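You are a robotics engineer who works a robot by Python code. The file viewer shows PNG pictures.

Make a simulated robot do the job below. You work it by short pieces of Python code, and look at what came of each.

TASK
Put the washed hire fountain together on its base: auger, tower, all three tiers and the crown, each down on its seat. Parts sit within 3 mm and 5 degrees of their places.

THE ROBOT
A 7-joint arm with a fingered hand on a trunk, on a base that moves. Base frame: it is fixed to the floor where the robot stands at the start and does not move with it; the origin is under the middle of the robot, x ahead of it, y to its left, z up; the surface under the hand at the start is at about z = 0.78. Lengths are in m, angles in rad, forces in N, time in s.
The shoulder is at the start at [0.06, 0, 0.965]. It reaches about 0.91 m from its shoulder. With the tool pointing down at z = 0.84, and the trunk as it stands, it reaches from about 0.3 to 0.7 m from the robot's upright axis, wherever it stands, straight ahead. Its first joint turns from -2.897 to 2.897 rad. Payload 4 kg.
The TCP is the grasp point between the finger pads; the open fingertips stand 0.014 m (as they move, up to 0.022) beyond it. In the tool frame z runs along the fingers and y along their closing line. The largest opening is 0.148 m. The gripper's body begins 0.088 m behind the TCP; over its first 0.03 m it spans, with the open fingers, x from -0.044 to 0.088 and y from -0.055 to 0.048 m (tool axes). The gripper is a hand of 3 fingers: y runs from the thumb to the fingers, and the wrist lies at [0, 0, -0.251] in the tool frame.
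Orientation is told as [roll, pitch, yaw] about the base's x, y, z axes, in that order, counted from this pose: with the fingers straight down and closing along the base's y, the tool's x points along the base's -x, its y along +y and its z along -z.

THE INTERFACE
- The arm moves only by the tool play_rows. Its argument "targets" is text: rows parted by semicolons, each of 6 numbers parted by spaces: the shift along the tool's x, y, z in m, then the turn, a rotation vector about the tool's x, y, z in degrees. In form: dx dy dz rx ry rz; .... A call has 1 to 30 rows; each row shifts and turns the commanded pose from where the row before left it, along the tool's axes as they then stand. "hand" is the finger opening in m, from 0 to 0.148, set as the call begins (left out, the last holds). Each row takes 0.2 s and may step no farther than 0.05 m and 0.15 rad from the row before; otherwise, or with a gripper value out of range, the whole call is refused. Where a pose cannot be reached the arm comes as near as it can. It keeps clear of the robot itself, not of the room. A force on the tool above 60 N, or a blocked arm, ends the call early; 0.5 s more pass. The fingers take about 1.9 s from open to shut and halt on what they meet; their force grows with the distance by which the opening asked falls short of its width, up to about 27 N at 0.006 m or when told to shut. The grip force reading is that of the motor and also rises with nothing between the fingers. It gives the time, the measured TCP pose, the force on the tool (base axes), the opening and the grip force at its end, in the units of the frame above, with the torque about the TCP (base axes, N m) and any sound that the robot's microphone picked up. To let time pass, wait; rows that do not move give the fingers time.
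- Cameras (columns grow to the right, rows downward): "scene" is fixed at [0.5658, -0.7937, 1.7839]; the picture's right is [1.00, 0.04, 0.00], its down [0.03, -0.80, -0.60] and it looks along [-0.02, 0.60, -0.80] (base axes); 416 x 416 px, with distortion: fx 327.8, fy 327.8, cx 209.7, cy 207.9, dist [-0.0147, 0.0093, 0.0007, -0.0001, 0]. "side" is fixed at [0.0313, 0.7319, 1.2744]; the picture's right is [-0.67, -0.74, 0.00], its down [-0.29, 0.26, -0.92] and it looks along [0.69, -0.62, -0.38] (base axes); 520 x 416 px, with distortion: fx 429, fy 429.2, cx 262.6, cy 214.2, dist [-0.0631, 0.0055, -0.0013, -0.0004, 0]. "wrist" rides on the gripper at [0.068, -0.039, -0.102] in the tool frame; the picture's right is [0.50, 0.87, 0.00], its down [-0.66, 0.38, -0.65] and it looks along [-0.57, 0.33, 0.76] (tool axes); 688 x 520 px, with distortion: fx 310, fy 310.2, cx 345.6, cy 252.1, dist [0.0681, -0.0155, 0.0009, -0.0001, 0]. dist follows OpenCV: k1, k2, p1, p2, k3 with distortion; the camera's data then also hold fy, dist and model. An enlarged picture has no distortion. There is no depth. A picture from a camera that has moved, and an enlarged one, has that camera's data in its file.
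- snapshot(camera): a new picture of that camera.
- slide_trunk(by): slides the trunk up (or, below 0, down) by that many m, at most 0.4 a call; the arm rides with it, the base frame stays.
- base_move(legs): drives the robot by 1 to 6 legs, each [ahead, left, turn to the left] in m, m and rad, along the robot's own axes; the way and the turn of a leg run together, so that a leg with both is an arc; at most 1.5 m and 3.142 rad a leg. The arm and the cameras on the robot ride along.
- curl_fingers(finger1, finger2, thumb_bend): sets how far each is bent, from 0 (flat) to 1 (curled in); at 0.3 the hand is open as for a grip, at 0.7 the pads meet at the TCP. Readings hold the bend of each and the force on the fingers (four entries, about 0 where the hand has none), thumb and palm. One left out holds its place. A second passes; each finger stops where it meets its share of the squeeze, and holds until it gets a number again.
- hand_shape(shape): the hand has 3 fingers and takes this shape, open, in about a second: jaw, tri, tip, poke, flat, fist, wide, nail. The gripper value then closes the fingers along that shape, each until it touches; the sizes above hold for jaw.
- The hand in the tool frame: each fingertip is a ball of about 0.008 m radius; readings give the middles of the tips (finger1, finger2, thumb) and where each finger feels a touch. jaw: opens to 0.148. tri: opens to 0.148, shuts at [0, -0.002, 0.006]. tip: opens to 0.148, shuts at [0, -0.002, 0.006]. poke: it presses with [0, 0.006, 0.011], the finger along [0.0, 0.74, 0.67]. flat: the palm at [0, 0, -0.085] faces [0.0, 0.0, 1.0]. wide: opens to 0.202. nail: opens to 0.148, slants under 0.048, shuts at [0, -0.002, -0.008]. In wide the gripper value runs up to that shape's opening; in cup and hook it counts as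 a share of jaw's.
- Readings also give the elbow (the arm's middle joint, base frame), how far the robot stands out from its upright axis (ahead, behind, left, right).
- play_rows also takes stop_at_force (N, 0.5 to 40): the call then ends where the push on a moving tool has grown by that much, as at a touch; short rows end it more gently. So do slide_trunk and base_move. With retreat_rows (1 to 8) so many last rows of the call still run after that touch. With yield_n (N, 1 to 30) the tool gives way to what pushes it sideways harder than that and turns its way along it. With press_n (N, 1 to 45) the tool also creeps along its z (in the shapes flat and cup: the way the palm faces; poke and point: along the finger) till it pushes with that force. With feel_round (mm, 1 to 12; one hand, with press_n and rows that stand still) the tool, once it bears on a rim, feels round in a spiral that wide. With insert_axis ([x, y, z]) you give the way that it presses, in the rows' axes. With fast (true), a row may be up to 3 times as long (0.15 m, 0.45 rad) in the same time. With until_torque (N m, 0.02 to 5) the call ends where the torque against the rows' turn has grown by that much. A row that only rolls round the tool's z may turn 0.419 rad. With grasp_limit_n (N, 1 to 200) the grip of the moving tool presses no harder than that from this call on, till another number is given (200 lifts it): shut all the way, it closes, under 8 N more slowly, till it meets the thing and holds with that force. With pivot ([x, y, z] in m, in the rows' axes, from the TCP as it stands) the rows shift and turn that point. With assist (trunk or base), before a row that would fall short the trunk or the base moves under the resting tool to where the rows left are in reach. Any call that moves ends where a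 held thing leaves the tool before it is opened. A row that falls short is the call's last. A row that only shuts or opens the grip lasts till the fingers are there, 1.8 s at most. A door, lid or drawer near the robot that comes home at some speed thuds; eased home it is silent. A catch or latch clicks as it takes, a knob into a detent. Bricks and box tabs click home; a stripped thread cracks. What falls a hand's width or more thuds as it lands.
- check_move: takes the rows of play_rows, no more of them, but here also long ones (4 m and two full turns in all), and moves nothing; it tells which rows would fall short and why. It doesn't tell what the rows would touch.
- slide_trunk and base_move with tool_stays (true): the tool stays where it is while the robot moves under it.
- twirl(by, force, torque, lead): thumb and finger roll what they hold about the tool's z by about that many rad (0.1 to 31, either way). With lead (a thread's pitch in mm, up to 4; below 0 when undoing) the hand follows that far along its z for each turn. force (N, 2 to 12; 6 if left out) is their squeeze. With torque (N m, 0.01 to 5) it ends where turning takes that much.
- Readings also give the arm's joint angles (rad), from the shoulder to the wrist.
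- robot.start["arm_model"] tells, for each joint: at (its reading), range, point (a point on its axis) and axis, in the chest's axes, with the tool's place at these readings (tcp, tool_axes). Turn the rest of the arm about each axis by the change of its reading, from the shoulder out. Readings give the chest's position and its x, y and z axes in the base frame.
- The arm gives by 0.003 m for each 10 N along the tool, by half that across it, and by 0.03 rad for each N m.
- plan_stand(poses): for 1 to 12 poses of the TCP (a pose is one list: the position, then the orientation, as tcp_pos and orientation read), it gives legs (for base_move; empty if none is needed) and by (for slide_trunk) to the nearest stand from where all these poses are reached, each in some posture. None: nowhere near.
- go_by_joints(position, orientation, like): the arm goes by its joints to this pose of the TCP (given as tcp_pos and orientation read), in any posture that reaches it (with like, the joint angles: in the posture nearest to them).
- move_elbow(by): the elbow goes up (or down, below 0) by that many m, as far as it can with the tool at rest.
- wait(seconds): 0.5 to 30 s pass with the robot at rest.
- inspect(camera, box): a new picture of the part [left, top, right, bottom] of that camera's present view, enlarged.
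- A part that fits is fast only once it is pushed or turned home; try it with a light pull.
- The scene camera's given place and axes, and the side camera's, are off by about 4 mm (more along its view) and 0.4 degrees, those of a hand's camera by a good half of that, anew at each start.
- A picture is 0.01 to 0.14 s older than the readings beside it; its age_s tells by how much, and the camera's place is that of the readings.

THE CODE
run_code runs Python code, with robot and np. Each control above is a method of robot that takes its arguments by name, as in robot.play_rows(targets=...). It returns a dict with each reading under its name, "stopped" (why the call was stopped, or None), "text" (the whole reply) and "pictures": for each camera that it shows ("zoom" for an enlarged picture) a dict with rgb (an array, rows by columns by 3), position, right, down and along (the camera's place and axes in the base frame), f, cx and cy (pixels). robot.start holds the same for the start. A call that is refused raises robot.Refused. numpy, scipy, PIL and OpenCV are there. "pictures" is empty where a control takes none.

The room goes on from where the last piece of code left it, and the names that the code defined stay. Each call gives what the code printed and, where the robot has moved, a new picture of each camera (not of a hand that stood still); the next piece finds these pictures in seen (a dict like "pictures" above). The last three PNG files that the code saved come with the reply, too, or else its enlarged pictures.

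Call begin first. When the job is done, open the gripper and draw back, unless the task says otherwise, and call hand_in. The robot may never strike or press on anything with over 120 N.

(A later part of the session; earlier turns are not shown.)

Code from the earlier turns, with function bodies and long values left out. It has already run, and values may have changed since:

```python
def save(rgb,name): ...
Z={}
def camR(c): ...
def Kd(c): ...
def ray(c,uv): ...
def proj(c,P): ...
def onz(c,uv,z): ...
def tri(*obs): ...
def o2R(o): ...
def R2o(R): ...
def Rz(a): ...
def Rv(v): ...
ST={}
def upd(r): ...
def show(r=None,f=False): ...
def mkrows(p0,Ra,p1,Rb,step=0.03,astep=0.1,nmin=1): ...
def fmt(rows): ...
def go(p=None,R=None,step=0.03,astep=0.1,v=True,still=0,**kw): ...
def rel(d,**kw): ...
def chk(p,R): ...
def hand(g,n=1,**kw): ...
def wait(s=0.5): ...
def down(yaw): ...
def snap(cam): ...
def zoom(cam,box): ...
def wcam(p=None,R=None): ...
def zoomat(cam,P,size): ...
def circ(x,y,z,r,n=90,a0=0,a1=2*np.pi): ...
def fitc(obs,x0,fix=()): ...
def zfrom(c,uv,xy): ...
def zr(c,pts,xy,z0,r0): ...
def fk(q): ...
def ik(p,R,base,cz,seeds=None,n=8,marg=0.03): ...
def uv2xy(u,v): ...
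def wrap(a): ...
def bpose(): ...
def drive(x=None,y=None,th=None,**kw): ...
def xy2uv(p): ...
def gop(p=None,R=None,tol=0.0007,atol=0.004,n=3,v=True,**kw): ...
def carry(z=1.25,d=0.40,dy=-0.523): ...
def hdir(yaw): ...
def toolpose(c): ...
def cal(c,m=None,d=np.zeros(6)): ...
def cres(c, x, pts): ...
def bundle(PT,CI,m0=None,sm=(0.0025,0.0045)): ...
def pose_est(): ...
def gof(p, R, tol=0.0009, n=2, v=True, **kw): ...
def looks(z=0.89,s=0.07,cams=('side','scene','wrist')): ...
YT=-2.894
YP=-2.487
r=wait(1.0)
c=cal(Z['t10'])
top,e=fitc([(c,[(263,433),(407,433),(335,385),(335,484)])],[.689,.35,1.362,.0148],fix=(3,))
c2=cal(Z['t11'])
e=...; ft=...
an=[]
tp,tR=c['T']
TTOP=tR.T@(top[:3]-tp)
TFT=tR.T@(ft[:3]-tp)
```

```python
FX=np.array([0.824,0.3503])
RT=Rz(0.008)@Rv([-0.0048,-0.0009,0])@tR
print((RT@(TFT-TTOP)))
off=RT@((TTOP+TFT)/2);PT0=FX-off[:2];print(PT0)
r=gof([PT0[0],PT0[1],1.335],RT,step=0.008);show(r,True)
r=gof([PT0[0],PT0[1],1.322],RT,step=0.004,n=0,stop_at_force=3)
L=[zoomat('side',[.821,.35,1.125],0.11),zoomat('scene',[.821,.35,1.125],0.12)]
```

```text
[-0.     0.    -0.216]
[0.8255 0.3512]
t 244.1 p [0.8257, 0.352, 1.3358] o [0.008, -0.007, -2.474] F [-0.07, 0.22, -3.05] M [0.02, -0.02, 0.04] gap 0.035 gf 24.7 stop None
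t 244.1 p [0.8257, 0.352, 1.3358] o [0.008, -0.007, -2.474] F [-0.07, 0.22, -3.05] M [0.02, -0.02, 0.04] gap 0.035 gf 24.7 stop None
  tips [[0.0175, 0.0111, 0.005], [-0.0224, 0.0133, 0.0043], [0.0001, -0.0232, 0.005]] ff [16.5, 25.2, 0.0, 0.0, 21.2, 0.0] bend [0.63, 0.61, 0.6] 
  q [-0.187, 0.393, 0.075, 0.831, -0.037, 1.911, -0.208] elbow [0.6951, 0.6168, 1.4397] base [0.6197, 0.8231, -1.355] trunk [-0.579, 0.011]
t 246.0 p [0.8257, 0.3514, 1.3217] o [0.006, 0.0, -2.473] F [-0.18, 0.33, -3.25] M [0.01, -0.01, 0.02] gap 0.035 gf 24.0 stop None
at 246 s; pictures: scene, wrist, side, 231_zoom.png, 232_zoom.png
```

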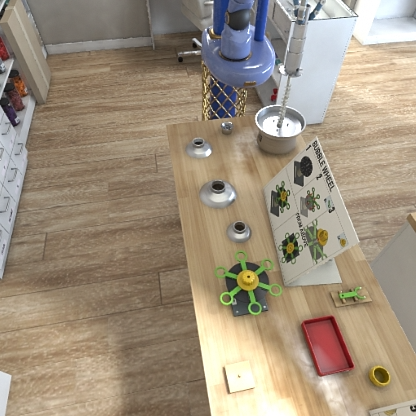

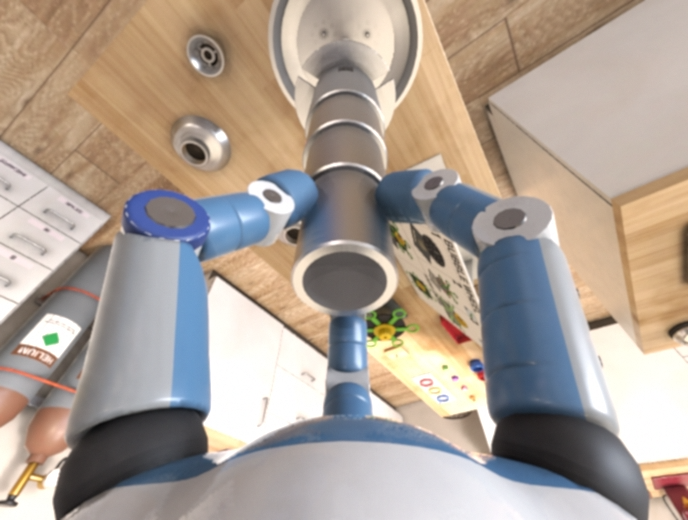

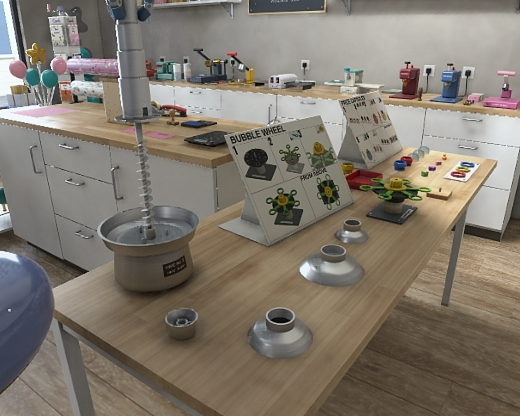

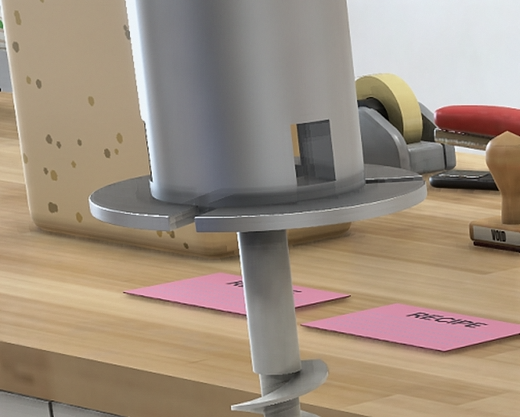

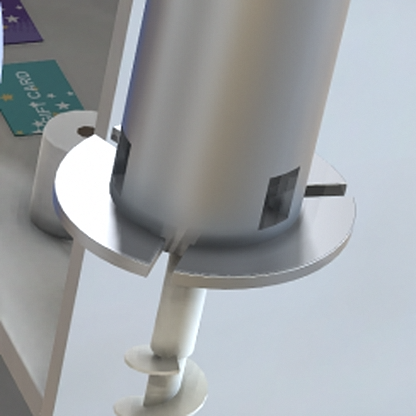

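```python
for z in [1.26,1.20,1.15,1.11,1.085]:
    r=go([PT0[0],PT0[1],z],RT,step=0.004,stop_at_force=2.5,still=3)
    if r['stopped']:break
show(r,True)
Z['t12']=zoom('wrist',[285,25,415,125]);Z['t13']=zoom('wrist',[270,200,420,330])
L=[zoomat('side',[.821,.35,.885],0.10)]
```

```text
t 250.3 p [0.825, 0.3517, 1.258] o [0.006, 0.0, -2.473] F [0.13, 0.02, -3.6] M [0.02, 0.0, 0.0] gap 0.0342 gf 23.8 stop None
  err 0.0021 0.0041
t 254.4 p [0.8262, 0.3501, 1.1998] o [-0.002, -0.007, -2.473] F [0.07, 0.05, -3.47] M [0.04, -0.01, -0.02] gap 0.0343 gf 24.1 stop None
t 258.2 p [0.8258, 0.3509, 1.1497] o [0.014, -0.003, -2.473] F [0.06, -0.15, -3.39] M [0.03, 0.0, -0.01] gap 0.0348 gf 24.2 stop None
t 261.3 p [0.8259, 0.3527, 1.1094] o [0.003, -0.005, -2.473] F [0.49, 0.16, -3.24] M [-0.01, -0.03, -0.03] gap 0.0352 gf 24.5 stop None
t 263.8 p [0.8244, 0.3496, 1.0859] o [0.003, -0.003, -2.473] F [0.35, 0.1, -3.19] M [0.02, -0.05, 0.01] gap 0.0348 gf 23.4 stop None
  err 0.0021 0.0026
t 263.8 p [0.8244, 0.3496, 1.0859] o [0.003, -0.003, -2.473] F [0.35, 0.1, -3.19] M [0.02, -0.05, 0.01] gap 0.0348 gf 23.4 stop None
  tips [[0.0177, 0.011, 0.0055], [-0.0224, 0.0133, 0.0043], [-0.0008, -0.0229, 0.0031]] ff [15.9, 25.0, 0.0, 0.1, 21.3, 0.1] bend [0.63, 0.61, 0.6] 
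  q [-0.162, 0.351, 0.073, 1.679, -0.03, 1.108, -0.206] elbow [0.6866, 0.6279, 1.4443] base [0.6197, 0.8231, -1.355] trunk [-0.579, 0.011]
at 264 s; pictures: scene, wrist, side, 239_zoom.png, 240_zoom.png, 241_zoom.png
```

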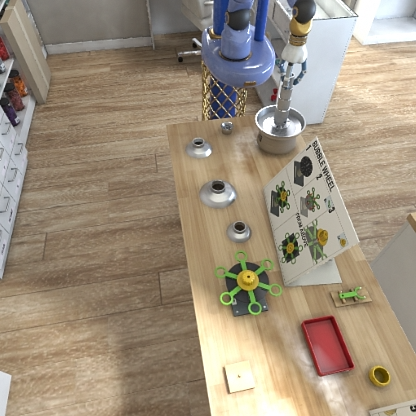

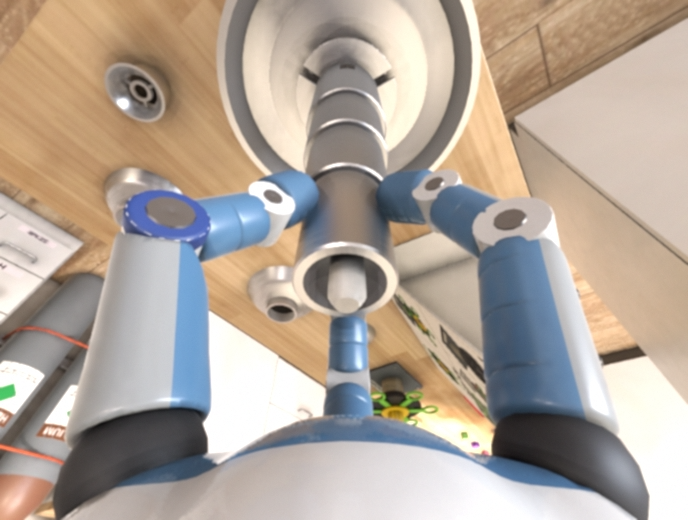

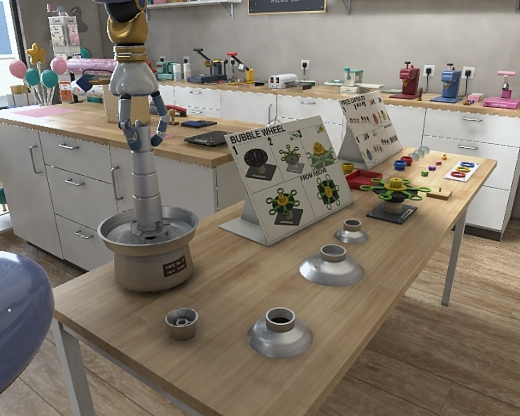

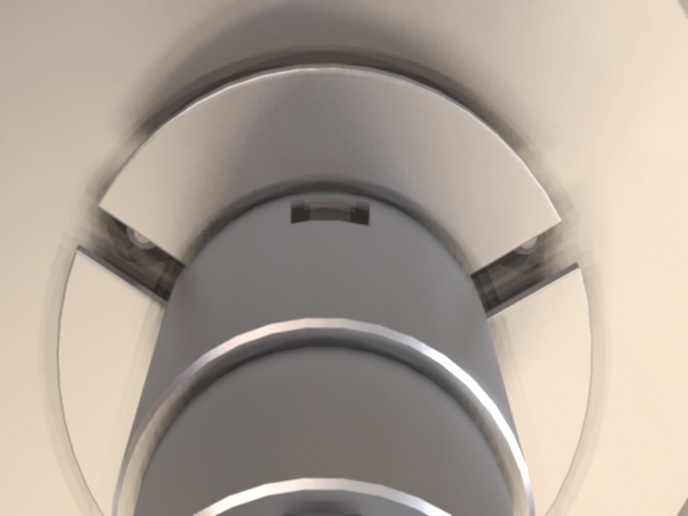

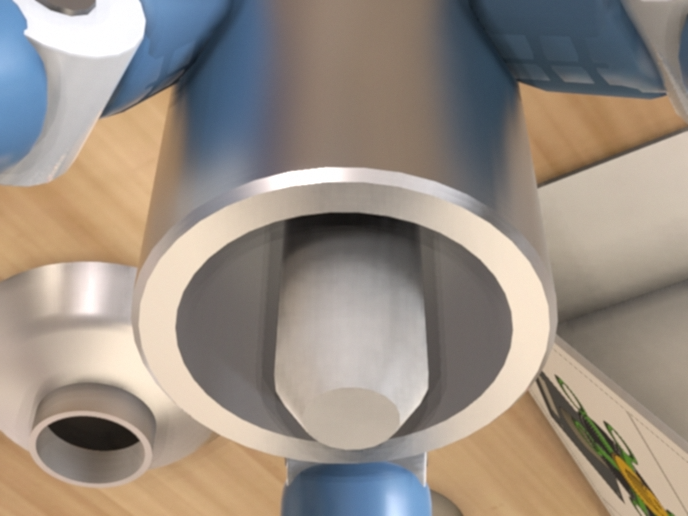

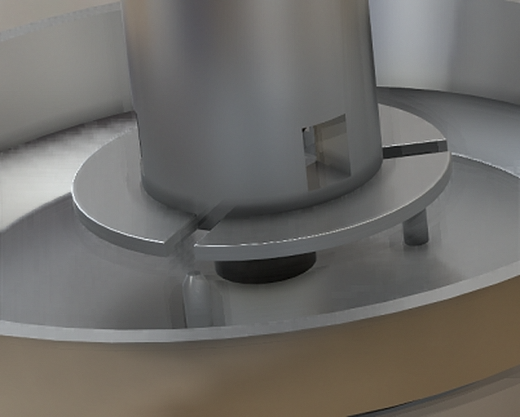

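```python
c2=cal(Z['t12']);zf=c2['T'][0][2]-0.1893
pts=[(99,205),(77,250),(561,221),(579,266),(328,68),(58,360),(592,365)]
ft,e=fitc([(c2,pts)],[.824,.35,zf,.043],fix=(2,));print('foot',ft,e)
S=[onz(c2,uv,zf) for uv in pts[:4]]
s1=(S[0]+S[1])/2;s2=(S[2]+S[3])/2
s1=ft[:2]+(s1[:2]-ft[:2])/np.linalg.norm(s1[:2]-ft[:2])*0.036;s2=ft[:2]+(s2[:2]-ft[:2])/np.linalg.norm(s2[:2]-ft[:2])*0.036
p1=onz(c2,(143,237),.8815)[:2];p2=onz(c2,(527,240),.8815)[:2]
print(s1,p1,p1-s1);print(s2,p2,p2-s2)
a=lambda v:np.arctan2(v[1],v[0]);dy=a(p2-p1)-a(s2-s1);dd=(p1+p2-s1-s2)/2;print(dd,dy)
```

```text
foot [0.8225 0.3496 0.8963 0.0434] 0.37
[0.8011 0.3786] [0.8017 0.3779] [ 0.0006 -0.0007]
[0.8582 0.3539] [0.8597 0.3544] [0.0015 0.0005]
[ 0.0011 -0.0001] 0.02277930169373743
at 264 s; pictures: none, as the robot has not moved
```

```python
r=go(ST['p']+[0.001,0,0],Rz(0.012)@ST['R'],still=2)
r=rel([0,0,-0.028],step=0.0015,stop_at_force=5,still=3);show(r,True)
r=wait(0.5);show(r)
Z['t12']=zoom('wrist',[285,25,415,125])
L=[zoomat('side',[.821,.35,.885],0.10),zoomat('scene',[.821,.35,.885],0.11)]
```

```text
t 264.9 p [0.8249, 0.3504, 1.0854] o [0.005, -0.002, -2.464] F [0.32, -0.15, -3.16] M [0.01, 0.0, 0.0] gap 0.0348 gf 24.1 stop None
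t 267.0 p [0.8239, 0.3519, 1.078] o [0.005, -0.002, -2.464] F [0.5, 0.2, -2.0] M [-0.04, -0.1, -0.04] gap 0.0354 gf 23.6 stop stopped in row 8: the force on the tool changed by as much as was asked; the commanded pose now lies on the row's line, as far along as the tool got
  err 0.0207 0.0
t 267.0 p [0.8239, 0.3519, 1.078] o [0.005, -0.002, -2.464] F [0.5, 0.2, -2.0] M [-0.04, -0.1, -0.04] gap 0.0354 gf 23.6 stop stopped in row 8: the force on the tool changed by as much as was asked; the commanded pose now lies on the row's line, as far along as the tool got
  tips [[0.0177, 0.011, 0.0055], [-0.0224, 0.0133, 0.0043], [-0.0008, -0.0229, 0.0031]] ff [16.2, 25.5, 0.0, 0.0, 21.5, 0.0] bend [0.63, 0.61, 0.6] 
  q [-0.164, 0.358, 0.075, 1.695, -0.031, 1.087, -0.211] elbow [0.6868, 0.6226, 1.445] base [0.6197, 0.8231, -1.355] trunk [-0.579, 0.011]
t 267.5 p [0.8239, 0.3518, 1.0781] o [0.005, -0.002, -2.464] F [0.25, 0.12, -2.24] M [-0.01, -0.02, -0.02] gap 0.0351 gf 24.0 stop None
at 267 s; pictures: scene, wrist, side, 246_zoom.png, 247_zoom.png, 248_zoom.png
```

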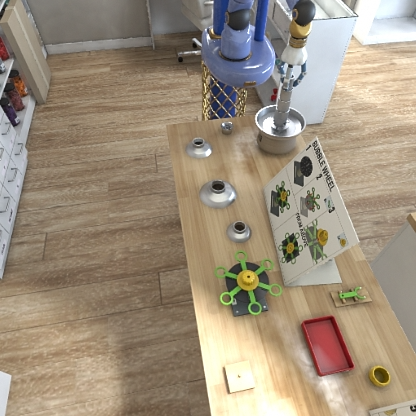

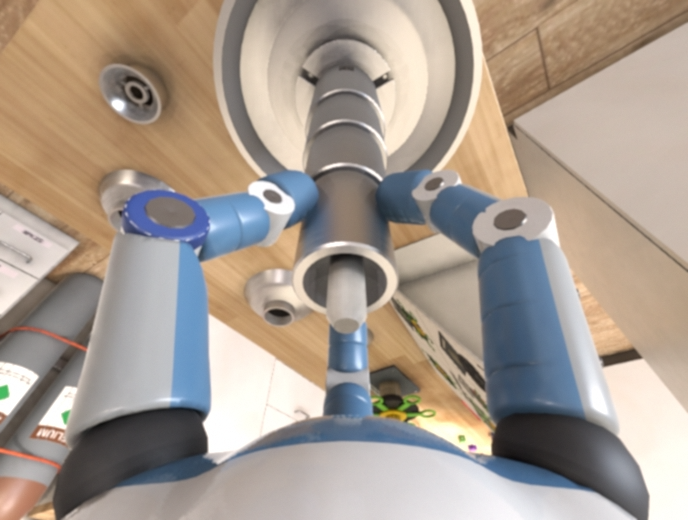

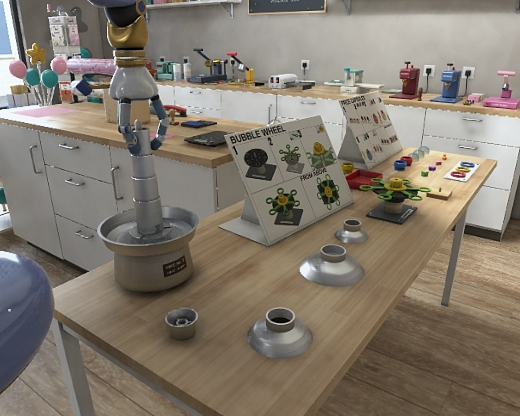

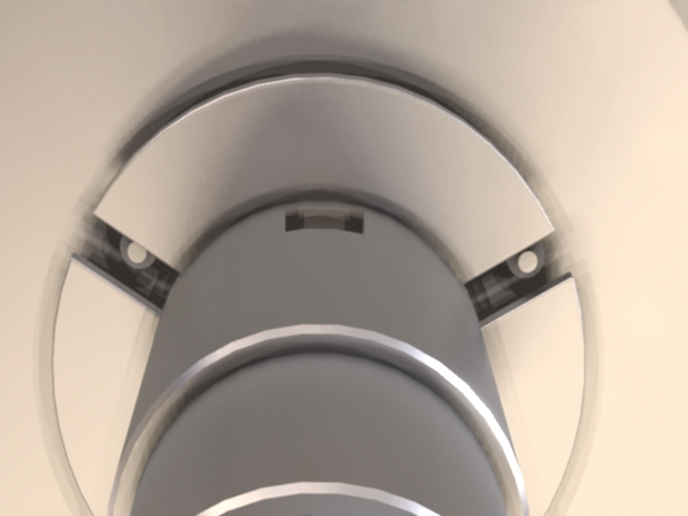

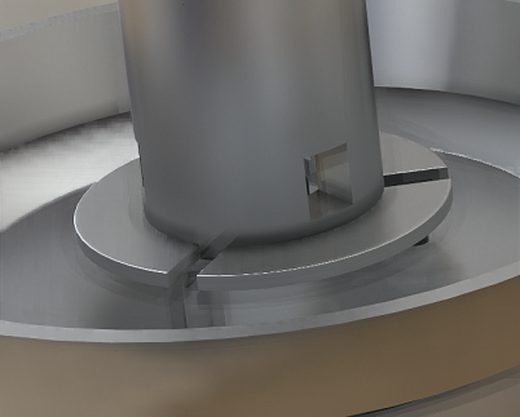

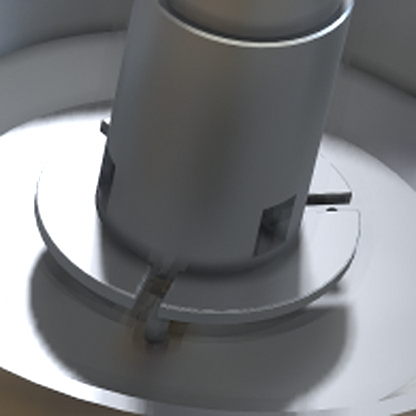

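```python
def slotfit(c,pts,pins):
    c2=cal(c);zf=c2['T'][0][2]-0.1893
    ft,e=fitc([(c2,pts)],[.824,.35,zf,.0434],fix=(3,));print('foot free z',ft,e)
    ft,e=fitc([(c2,pts)],[.824,.35,zf,.0434],fix=(2,));print('foot',ft,e)
    S=[onz(c2,uv,zf) for uv in pts[:4]]
    s=[(S[0]+S[1])/2,(S[2]+S[3])/2];s=[ft[:2]+(k[:2]-ft[:2])/np.linalg.norm(k[:2]-ft[:2])*0.036 for k in s]
    p=[onz(c2,uv,.8815)[:2] for uv in pins]
    print('slot angles',[np.degrees(a(k-ft[:2])) for k in s],'pin-slot',p[0]-s[0],p[1]-s[1],'yaw',a(p[1]-p[0])-a(s[1]-s[0]))
    m=(p[0]+p[1])/2;d=p[1]-p[0];n=np.array([d[1],-d[0]])/np.linalg.norm(d);ctr=m+n*0.018
    print('pin centre',ctr,'spacing',np.linalg.norm(d),'centre-foot',ctr-ft[:2],'pin angles',[np.degrees(a(k-ctr)) for k in p])
slotfit(Z['t12'],[(94,213),(71,259),(555,230),(572,275),(322,77),(53,370),(585,375)],[(137,253),(528,261)])
Z['t14']=zoom('scene',[262,120,292,150]);Z['t15']=zoom('side',[125,215,175,255]);Z['t13']=zoom('wrist',[270,220,420,350])
```

```text
foot free z [0.8219 0.3511 0.8892 0.0434] 0.52
foot [0.8219 0.3511 0.8893 0.0434] 0.52
slot angles [np.float64(127.06991431738061), np.float64(7.0662112372712)] pin-slot [ 0.0013 -0.0007] [ 0.0019 -0.0001] yaw 0.012661967056098233
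pin centre [0.8237 0.3507] spacing 0.06270278780818869 centre-foot [ 0.0018 -0.0004] pin angles [np.float64(127.93180570438928), np.float64(7.655274395558881)]
at 267 s; pictures: 250_zoom.png, 251_zoom.png, 252_zoom.png
```

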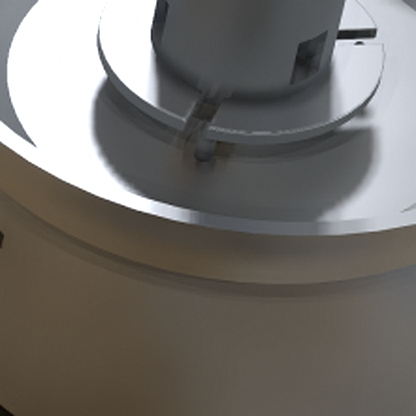

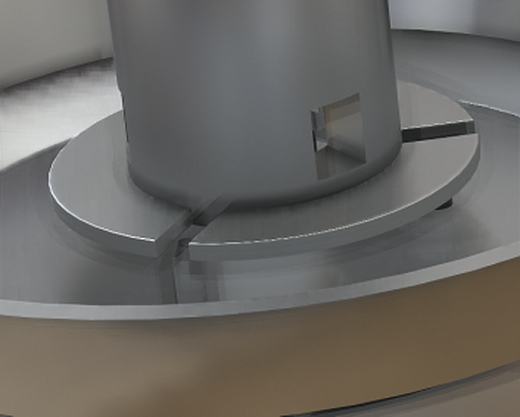

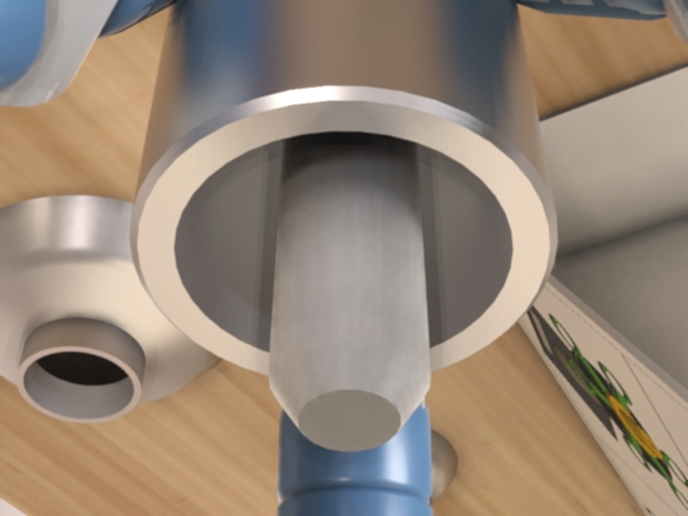

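```python
def nudge(d=(0,0,0),rz=0.,n=1,still=3,**kw):
    # pure relative step in base axes
    R=ST['R'];rows=[np.r_[R.T@np.array(d,float)/n,np.degrees(R.T@np.array([0,0,rz])/n)]]*n+[np.zeros(6)]*still
    r=upd(robot.play_rows(targets=fmt(rows),**kw));show(r);return r
r=nudge([0,0,0.002]);r=nudge([0.002,-0.0004,0],0.009,n=2)
Z['t12']=zoom('wrist',[285,25,415,125])
```

```text
t 268.8 p [0.8243, 0.3512, 1.0802] o [0.005, -0.002, -2.464] F [0.09, -0.01, -3.29] M [0.06, 0.0, 0.0] gap 0.0351 gf 24.2 stop None
t 270.3 p [0.8274, 0.3521, 1.0792] o [0.002, -0.002, -2.457] F [0.17, -0.15, -3.08] M [0.02, 0.02, -0.01] gap 0.035 gf 24.5 stop None
at 270 s; pictures: scene, wrist, side, 255_zoom.png
```

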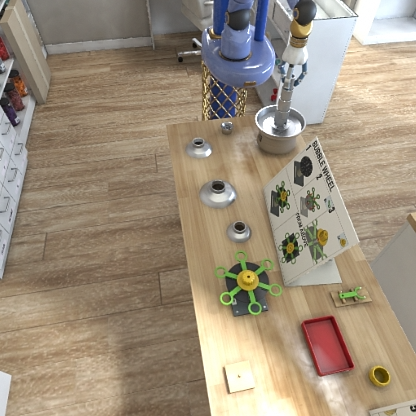

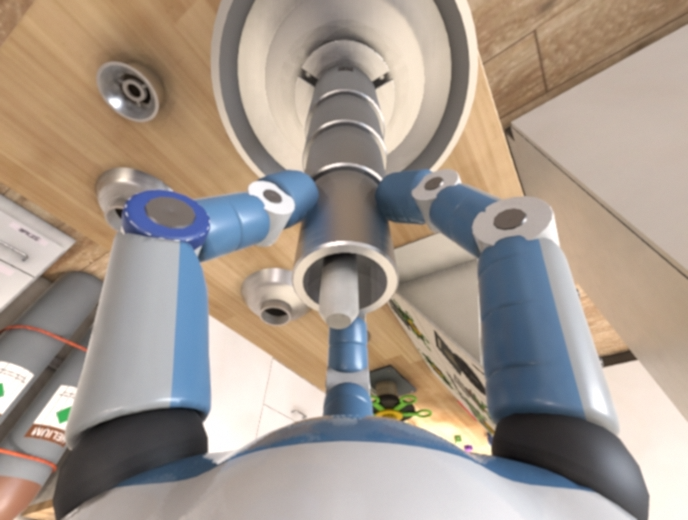

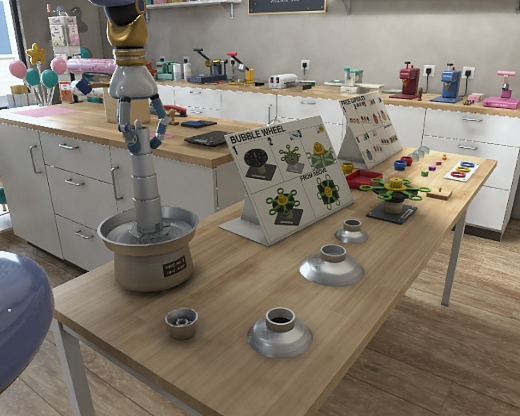

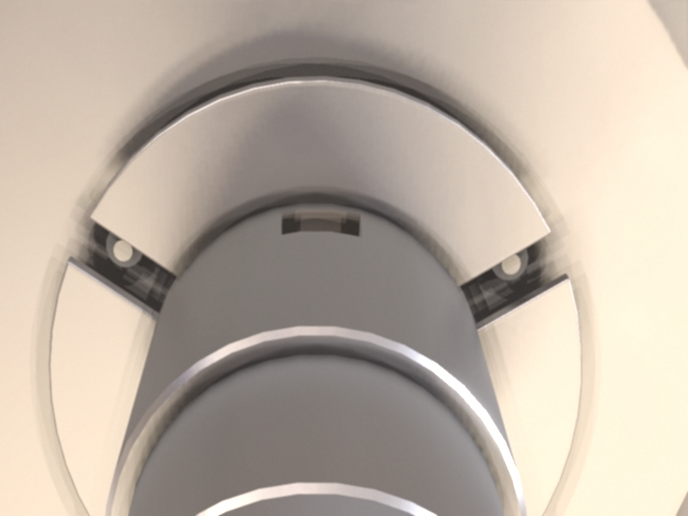

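```python
slotfit(Z['t12'],[(90,216),(68,261),(551,232),(569,277),(319,81),(49,372),(581,378)],[(123,250),(511,264)])
r=nudge([0,0,-0.022],n=18,stop_at_force=5);r=wait(0.5);show(r,True)
Z['t12']=zoom('wrist',[285,25,415,125]);Z['t15']=zoom('side',[125,215,175,255])
```

```text
foot free z [0.8237 0.3512 0.8913 0.0434] 0.61
foot [0.8236 0.3511 0.8908 0.0435] 0.61
slot angles [np.float64(127.26520436776147), np.float64(7.76833062968251)] pin-slot [-0.0003  0.0005] [-0.      0.0003] yaw -0.001680403695405397
pin centre [0.8235 0.3516] spacing 0.06254726727709202 centre-foot [-0.0001  0.0006] pin angles [np.float64(127.49727536670946), np.float64(7.343699551484709)]
t 271.8 p [0.8268, 0.3494, 1.0786] o [0.002, -0.001, -2.457] F [0.7, 0.8, -2.0] M [0.01, 0.01, -0.01] gap 0.0347 gf 23.9 stop stopped in row 5: the force on the tool changed by as much as was asked; the commanded pose now lies on the row's line, as far along as the tool got
t 272.3 p [0.8268, 0.3493, 1.0786] o [0.002, -0.001, -2.457] F [0.02, -0.18, -2.43] M [0.01, -0.02, 0.01] gap 0.0347 gf 23.6 stop None
  tips [[0.0177, 0.011, 0.0055], [-0.0224, 0.0133, 0.0043], [0.0005, -0.0228, 0.0054]] ff [15.9, 24.8, 0.0, 0.0, 21.2, 0.0] bend [0.63, 0.61, 0.61] 
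  q [-0.164, 0.363, 0.079, 1.686, -0.031, 1.091, -0.216] elbow [0.6907, 0.6221, 1.4454] base [0.6197, 0.8231, -1.355] trunk [-0.579, 0.011]
at 272 s; pictures: scene, wrist, side, 259_zoom.png, 260_zoom.png
```

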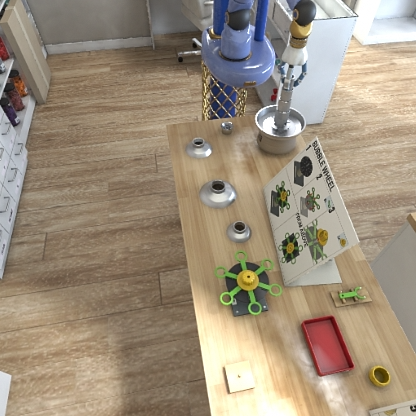

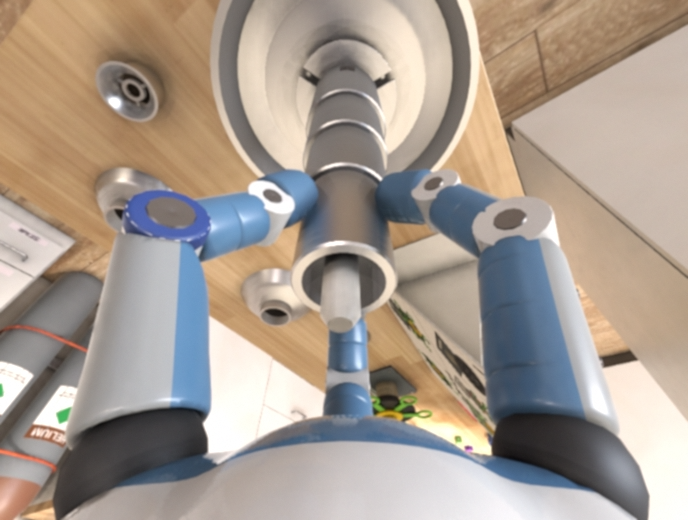

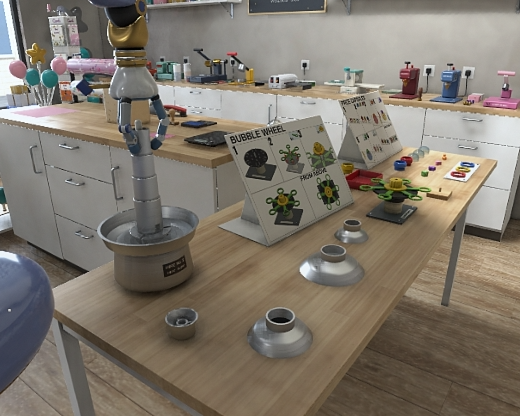

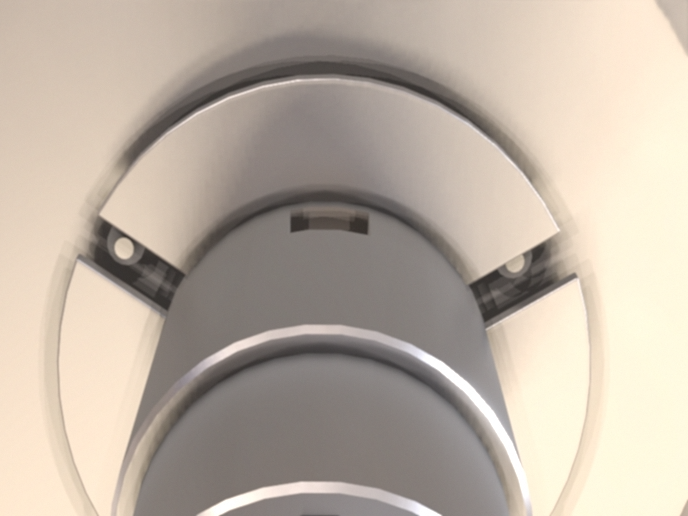

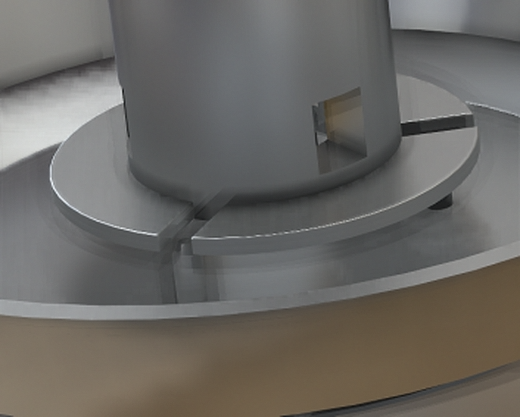

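```python
def ft_mean(n=6):
    F=[];M=[]
    for i in range(n):
        r=wait(0.5);F.append(r['mean force']);M.append(r['moment'])
    return np.mean(F,0),np.mean(M,0)
r=nudge([0,0,0.003]);F0,M0=ft_mean();print(F0,M0)
r=nudge([0,0,-0.006],n=8,stop_at_force=12);F1,M1=ft_mean();print(F1,M1)
dF=F1-F0;dM=M1-M0;rz=-0.193
print('dF',dF,'dM',dM,'contact xy from TCP',(rz*dF[0]-dM[1])/dF[2],(dM[0]+rz*dF[1])/dF[2])
Z['t12']=zoom('wrist',[285,25,415,125]);Z['t15']=zoom('side',[125,215,175,255]);Z['t13']=zoom('wrist',[270,220,420,350])
```

```text
t 273.6 p [0.8273, 0.3493, 1.0803] o [0.002, -0.001, -2.457] F [0.08, 0.28, -3.43] M [0.05, -0.03, -0.04] gap 0.0347 gf 24.1 stop None
[-0.0417  0.23   -3.335 ] [ 0.0367 -0.0133  0.01  ]
t 279.4 p [0.8262, 0.3508, 1.0781] o [0.005, -0.002, -2.457] F [-1.35, -0.65, 4.8] M [-0.02, -0.02, 0.02] gap 0.0351 gf 23.9 stop None
[-1.4633 -0.1967  4.5417] [-0.02  -0.005 -0.005]
dF [-1.4217 -0.4267  7.8767] dM [-0.0567  0.0083 -0.015 ] contact xy from TCP 0.03377676682183665 0.003260262378332629
at 282 s; pictures: scene, wrist, side, 276_zoom.png, 277_zoom.png, 278_zoom.png
```

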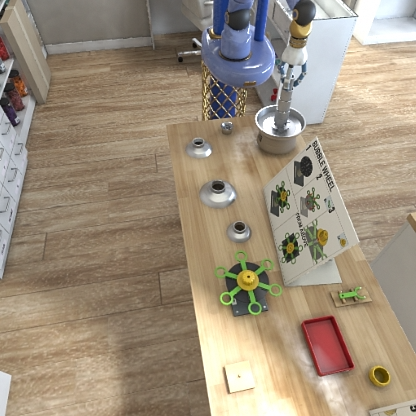

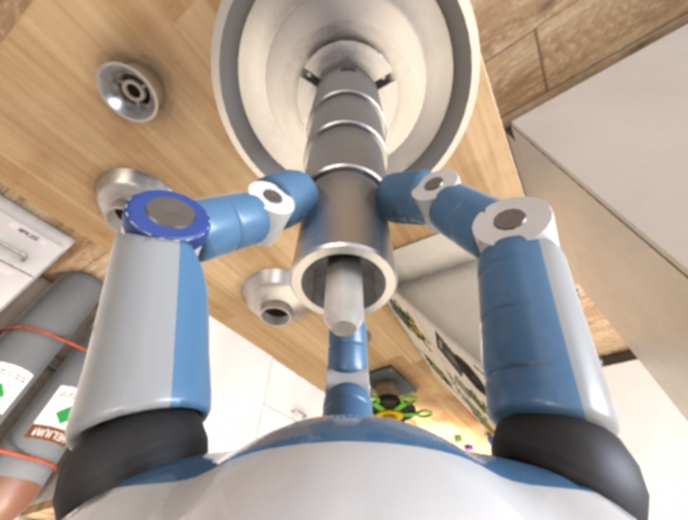

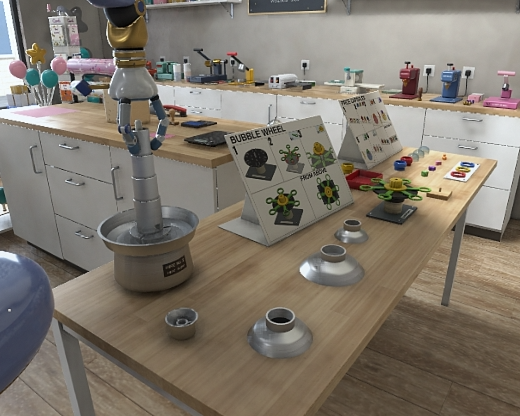

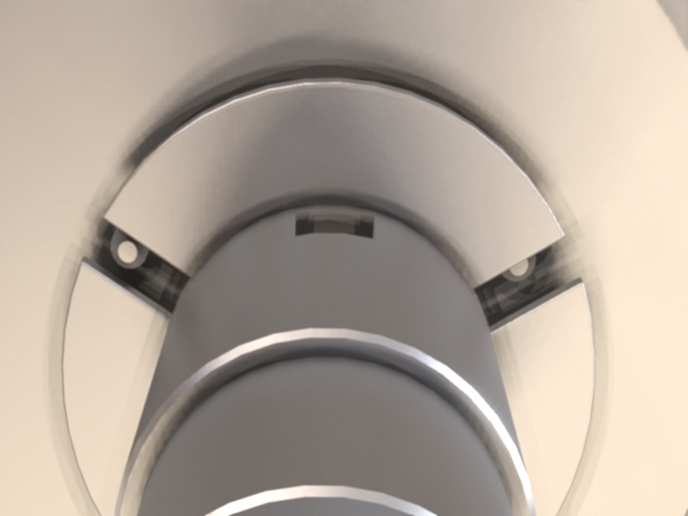

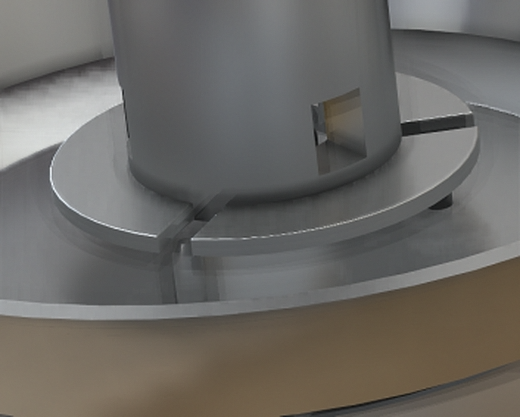

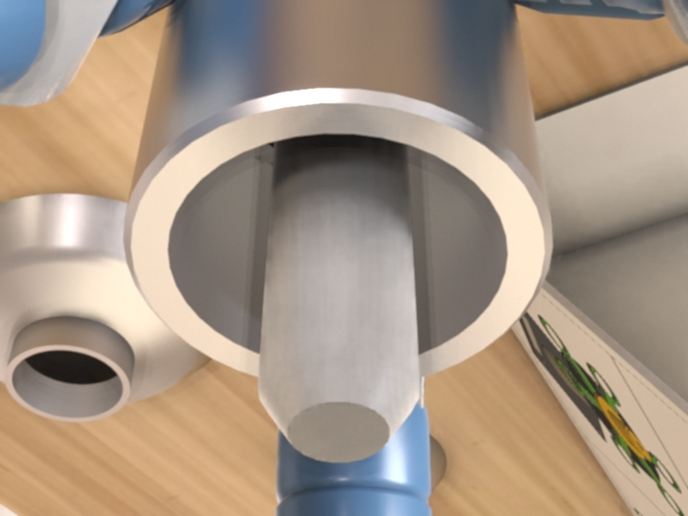

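```python
def slotfit2(c,pts,pins,depth):
    c2=cal(c);zf=c2['T'][0][2]-0.1893
    ft,e=fitc([(c2,pts)],[.824,.35,zf,.0434],fix=(2,))
    S=[onz(c2,uv,zf) for uv in pts[:4]]
    s=[(S[0]+S[1])/2,(S[2]+S[3])/2];u=[(k[:2]-ft[:2])/np.linalg.norm(k[:2]-ft[:2]) for k in s]
    p=[onz(c2,uv,zf-depth)[:2] for uv in pins]
    m=(p[0]+p[1])/2;d=p[1]-p[0];n=np.array([d[1],-d[0]])/np.linalg.norm(d);ctr=m+n*np.linalg.norm(d)/np.sqrt(12)
    p.append(3*ctr-p[0]-p[1]);u3=-(u[0]+u[1]);u.append(u3/np.linalg.norm(u3))
    tang=[float((pp-ft[:2])@np.array([-uu[1],uu[0]])) for pp,uu in zip(p,u)]
    print('slot w',np.linalg.norm(S[0]-S[1]).round(4),np.linalg.norm(S[2]-S[3]).round(4),'tangential mm',np.round(np.array(tang)*1e3,2),'centre-foot',ctr-ft[:2],'yaw',round(np.mean(tang)/0.036,4),'foot',ft,e)
slotfit2(Z['t12'],[(103,216),(82,261),(566,236),(584,280),(332,82),(62,372),(595,382)],[(128,252),(519,266)],0.004)
r=nudge([0,0,0.0045],n=2)
Z['t12']=zoom('wrist',[285,25,415,125])
```

```text
slot w 0.0073 0.007 tangential mm [-0.39  2.16 -1.3 ] centre-foot [-0.0007  0.002 ] yaw 0.0044 foot [0.8245 0.3485 0.8882 0.0436] 0.39
t 283.9 p [0.8275, 0.3504, 1.0795] o [0.003, -0.003, -2.456] F [0.26, 0.09, -3.02] M [0.02, 0.0, 0.01] gap 0.0351 gf 23.9 stop None
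at 284 s; pictures: scene, wrist, side, 281_zoom.png
```

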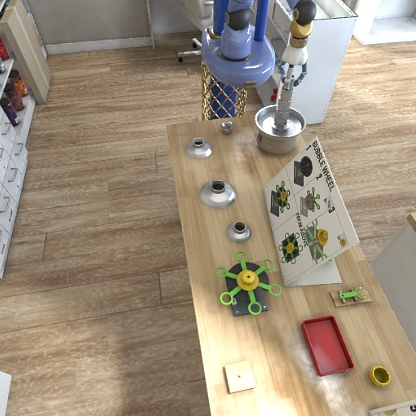

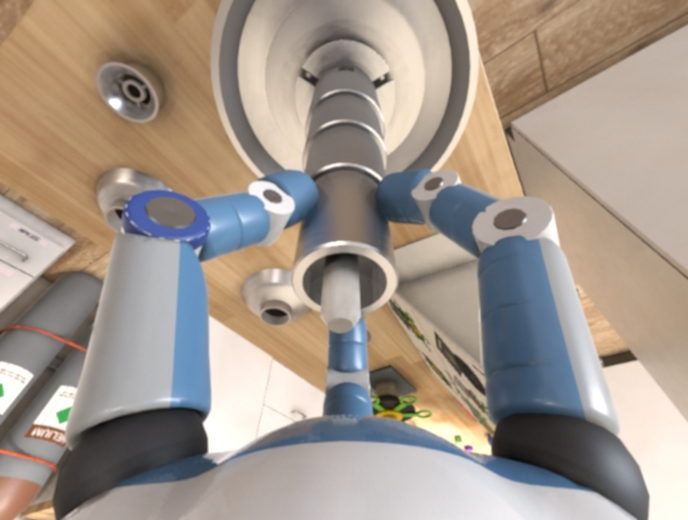

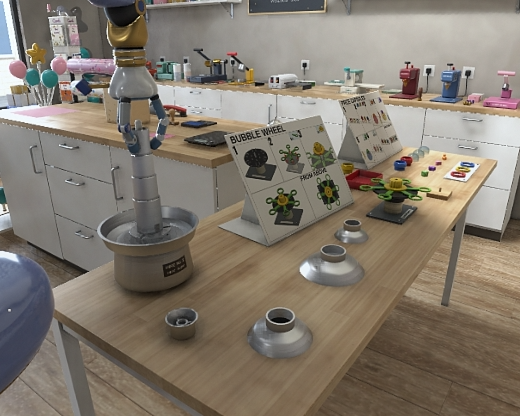

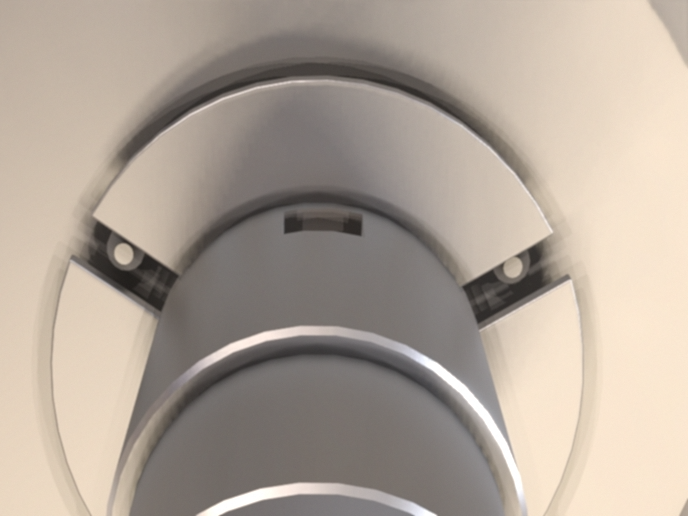

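```python
slotfit2(Z['t12'],[(93,215),(71,260),(553,232),(571,276),(321,80),(51,371),(583,378)],[(124,253),(512,267)],0.0055)
```

```text
slot w 0.0074 0.007 tangential mm [-0.31  0.8  -0.55] centre-foot [-0.0002  0.001 ] yaw -0.0005 foot [0.8238 0.35   0.8899 0.0434] 0.72
at 284 s; pictures: none, as the robot has not moved
```

```python
r=nudge([-0.0003,0.0011,0],n=2)
Z['t12a']=zoom('wrist',[285,25,415,125])
r=nudge([0,0,-0.007],n=14,stop_at_force=6);show(r,True)
Z['t12']=zoom('wrist',[285,25,415,125])
```

```text
t 285.4 p [0.8272, 0.3519, 1.0784] o [0.003, -0.003, -2.456] F [-0.06, 0.14, -3.37] M [-0.04, -0.01, -0.02] gap 0.0351 gf 23.7 stop None
t 289.3 p [0.8264, 0.3511, 1.073] o [0.005, -0.001, -2.456] F [0.24, -0.09, -3.61] M [0.01, 0.0, -0.04] gap 0.0351 gf 23.8 stop None
t 289.3 p [0.8264, 0.3511, 1.073] o [0.005, -0.001, -2.456] F [0.24, -0.09, -3.61] M [0.01, 0.0, -0.04] gap 0.0351 gf 23.8 stop None
  tips [[0.0177, 0.011, 0.0055], [-0.0224, 0.0133, 0.0043], [0.0005, -0.0228, 0.0054]] ff [15.8, 25.1, 0.0, 0.1, 21.9, 0.0] bend [0.63, 0.61, 0.6] 
  q [-0.164, 0.365, 0.079, 1.703, -0.031, 1.072, -0.215] elbow [0.6889, 0.6221, 1.4435] base [0.6197, 0.8231, -1.355] trunk [-0.579, 0.011]
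at 289 s; pictures: scene, wrist, side, 284_zoom.png, 286_zoom.png
```

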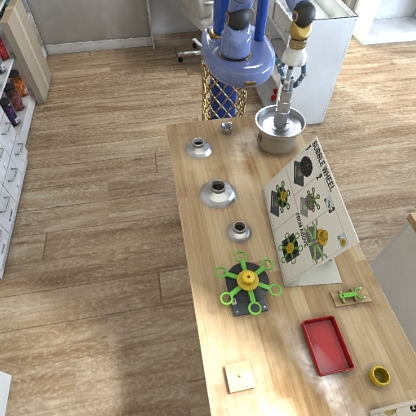

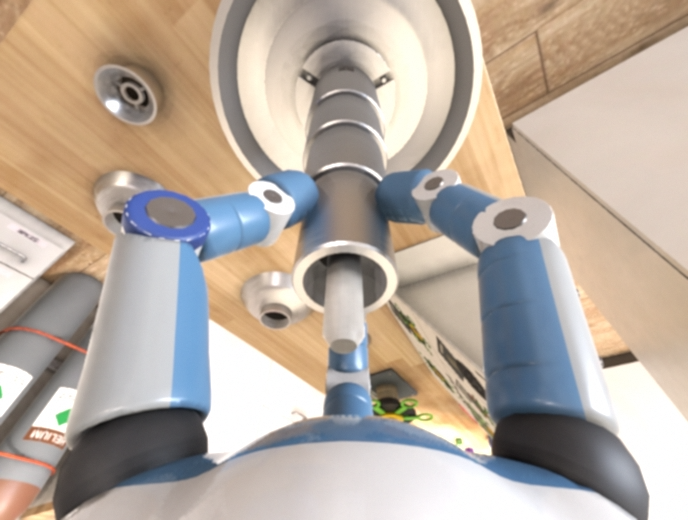

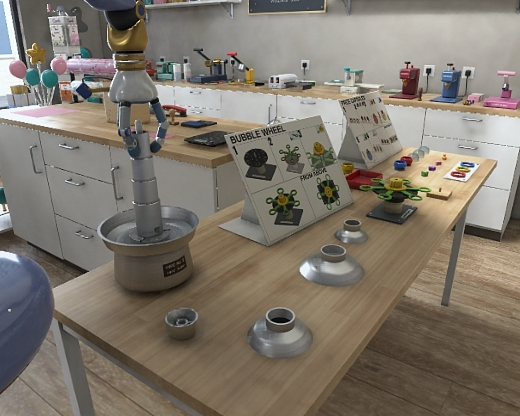

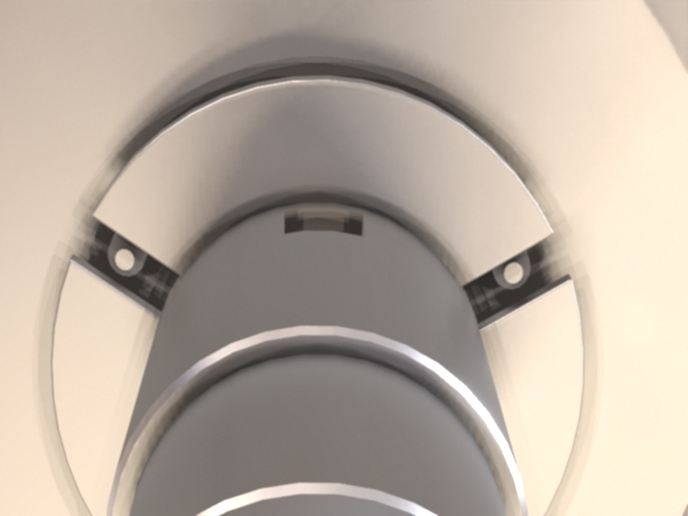

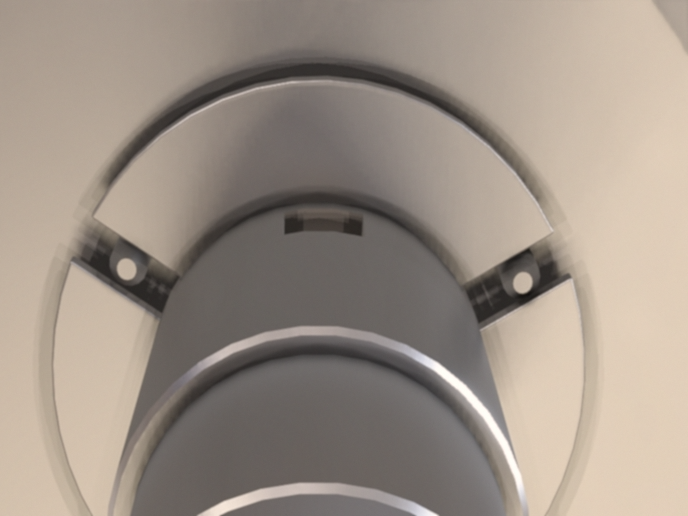

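```python
r=nudge([0,0,-0.016],n=20,stop_at_force=6);r=wait(0.5);show(r,True)
Z['t12']=zoom('wrist',[285,25,415,125]);Z['t15']=zoom('side',[125,215,175,255])
```

```text
t 292.6 p [0.827, 0.3526, 1.0649] o [0.003, -0.001, -2.456] F [-0.5, -1.1, -1.2] M [0.03, -0.01, -0.01] gap 0.0353 gf 24.3 stop stopped in row 14: the force on the tool changed by as much as was asked; the commanded pose now lies on the row's line, as far along as the tool got
t 293.1 p [0.827, 0.3525, 1.0649] o [0.003, -0.001, -2.456] F [-0.48, 0.24, -1.12] M [0.02, -0.02, 0.0] gap 0.0353 gf 23.9 stop None
  tips [[0.0177, 0.011, 0.0055], [-0.0224, 0.0133, 0.0043], [0.0005, -0.0228, 0.0054]] ff [15.5, 25.6, 0.0, 0.0, 22.0, 0.0] bend [0.63, 0.61, 0.6] 
  q [-0.164, 0.375, 0.079, 1.714, -0.033, 1.051, -0.215] elbow [0.691, 0.6173, 1.4431] base [0.6197, 0.8231, -1.355] trunk [-0.579, 0.011]
at 293 s; pictures: scene, wrist, side, 290_zoom.png, 291_zoom.png
```

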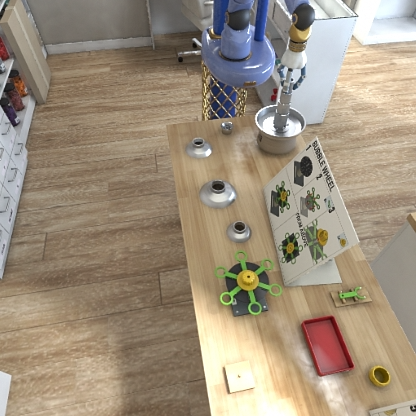

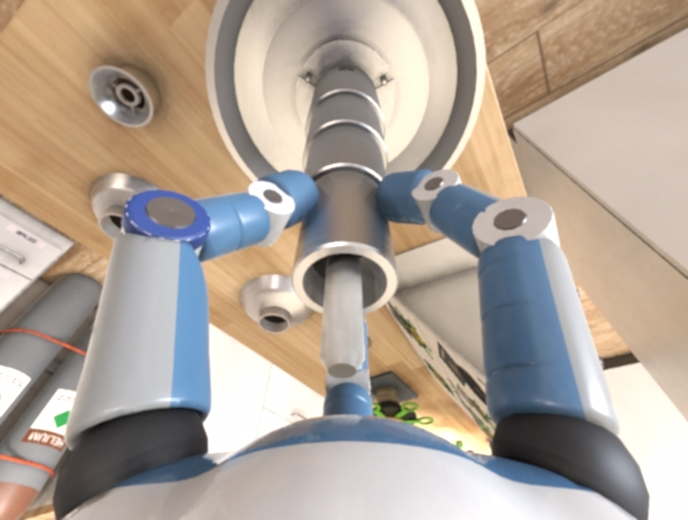

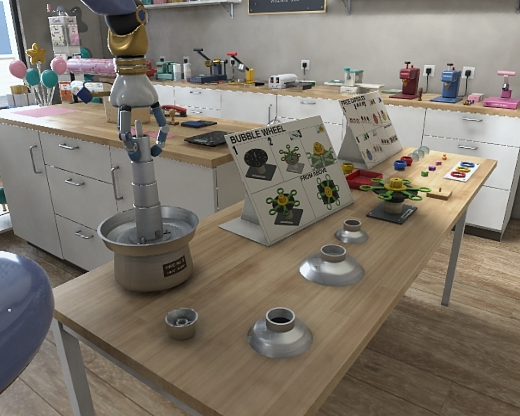

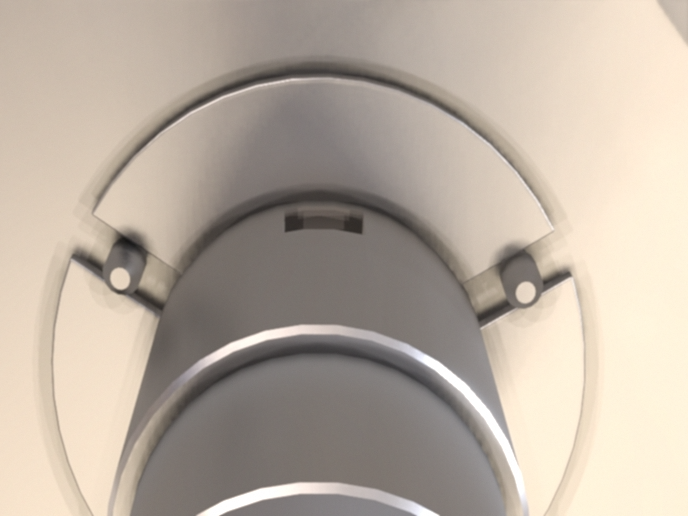

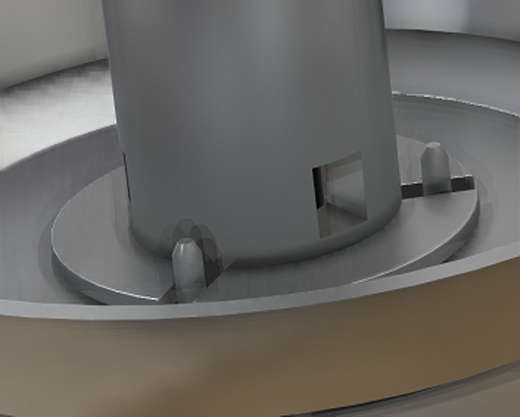

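```python
r=hand(0.045,n=3);r=hand(0.075,n=3);show(r,True)
r=nudge([0,0,0.095],n=8)
Z['u1']=zoom('wrist',[260,20,440,230])
Z['u2']=zoom('side',[90,110,210,255])
```

```text
t 295.9 p [0.8267, 0.353, 1.0638] o [0.005, -0.003, -2.456] F [0.15, 0.09, -0.01] M [-0.03, -0.01, 0.01] gap 0.0756 gf 0.1 stop None
  tips [[0.0389, 0.0228, 0.0055], [-0.0398, 0.0233, 0.0049], [0.0004, -0.0457, 0.0056]] ff [0.1, 0.1, 0.1, 0.1, 0.0, 0.1] bend [0.5, 0.5, 0.49] 
  q [-0.166, 0.374, 0.079, 1.717, -0.033, 1.049, -0.213] elbow [0.6881, 0.6197, 1.4424] base [0.6197, 0.8231, -1.355] trunk [-0.579, 0.011]
t 298.3 p [0.8255, 0.3529, 1.1605] o [0.005, -0.003, -2.456] F [0.05, 0.09, 0.01] M [0.03, -0.02, 0.0] gap 0.0757 gf 0.0 stop None
at 298 s; pictures: scene, wrist, side, 296_zoom.png, 297_zoom.png
```

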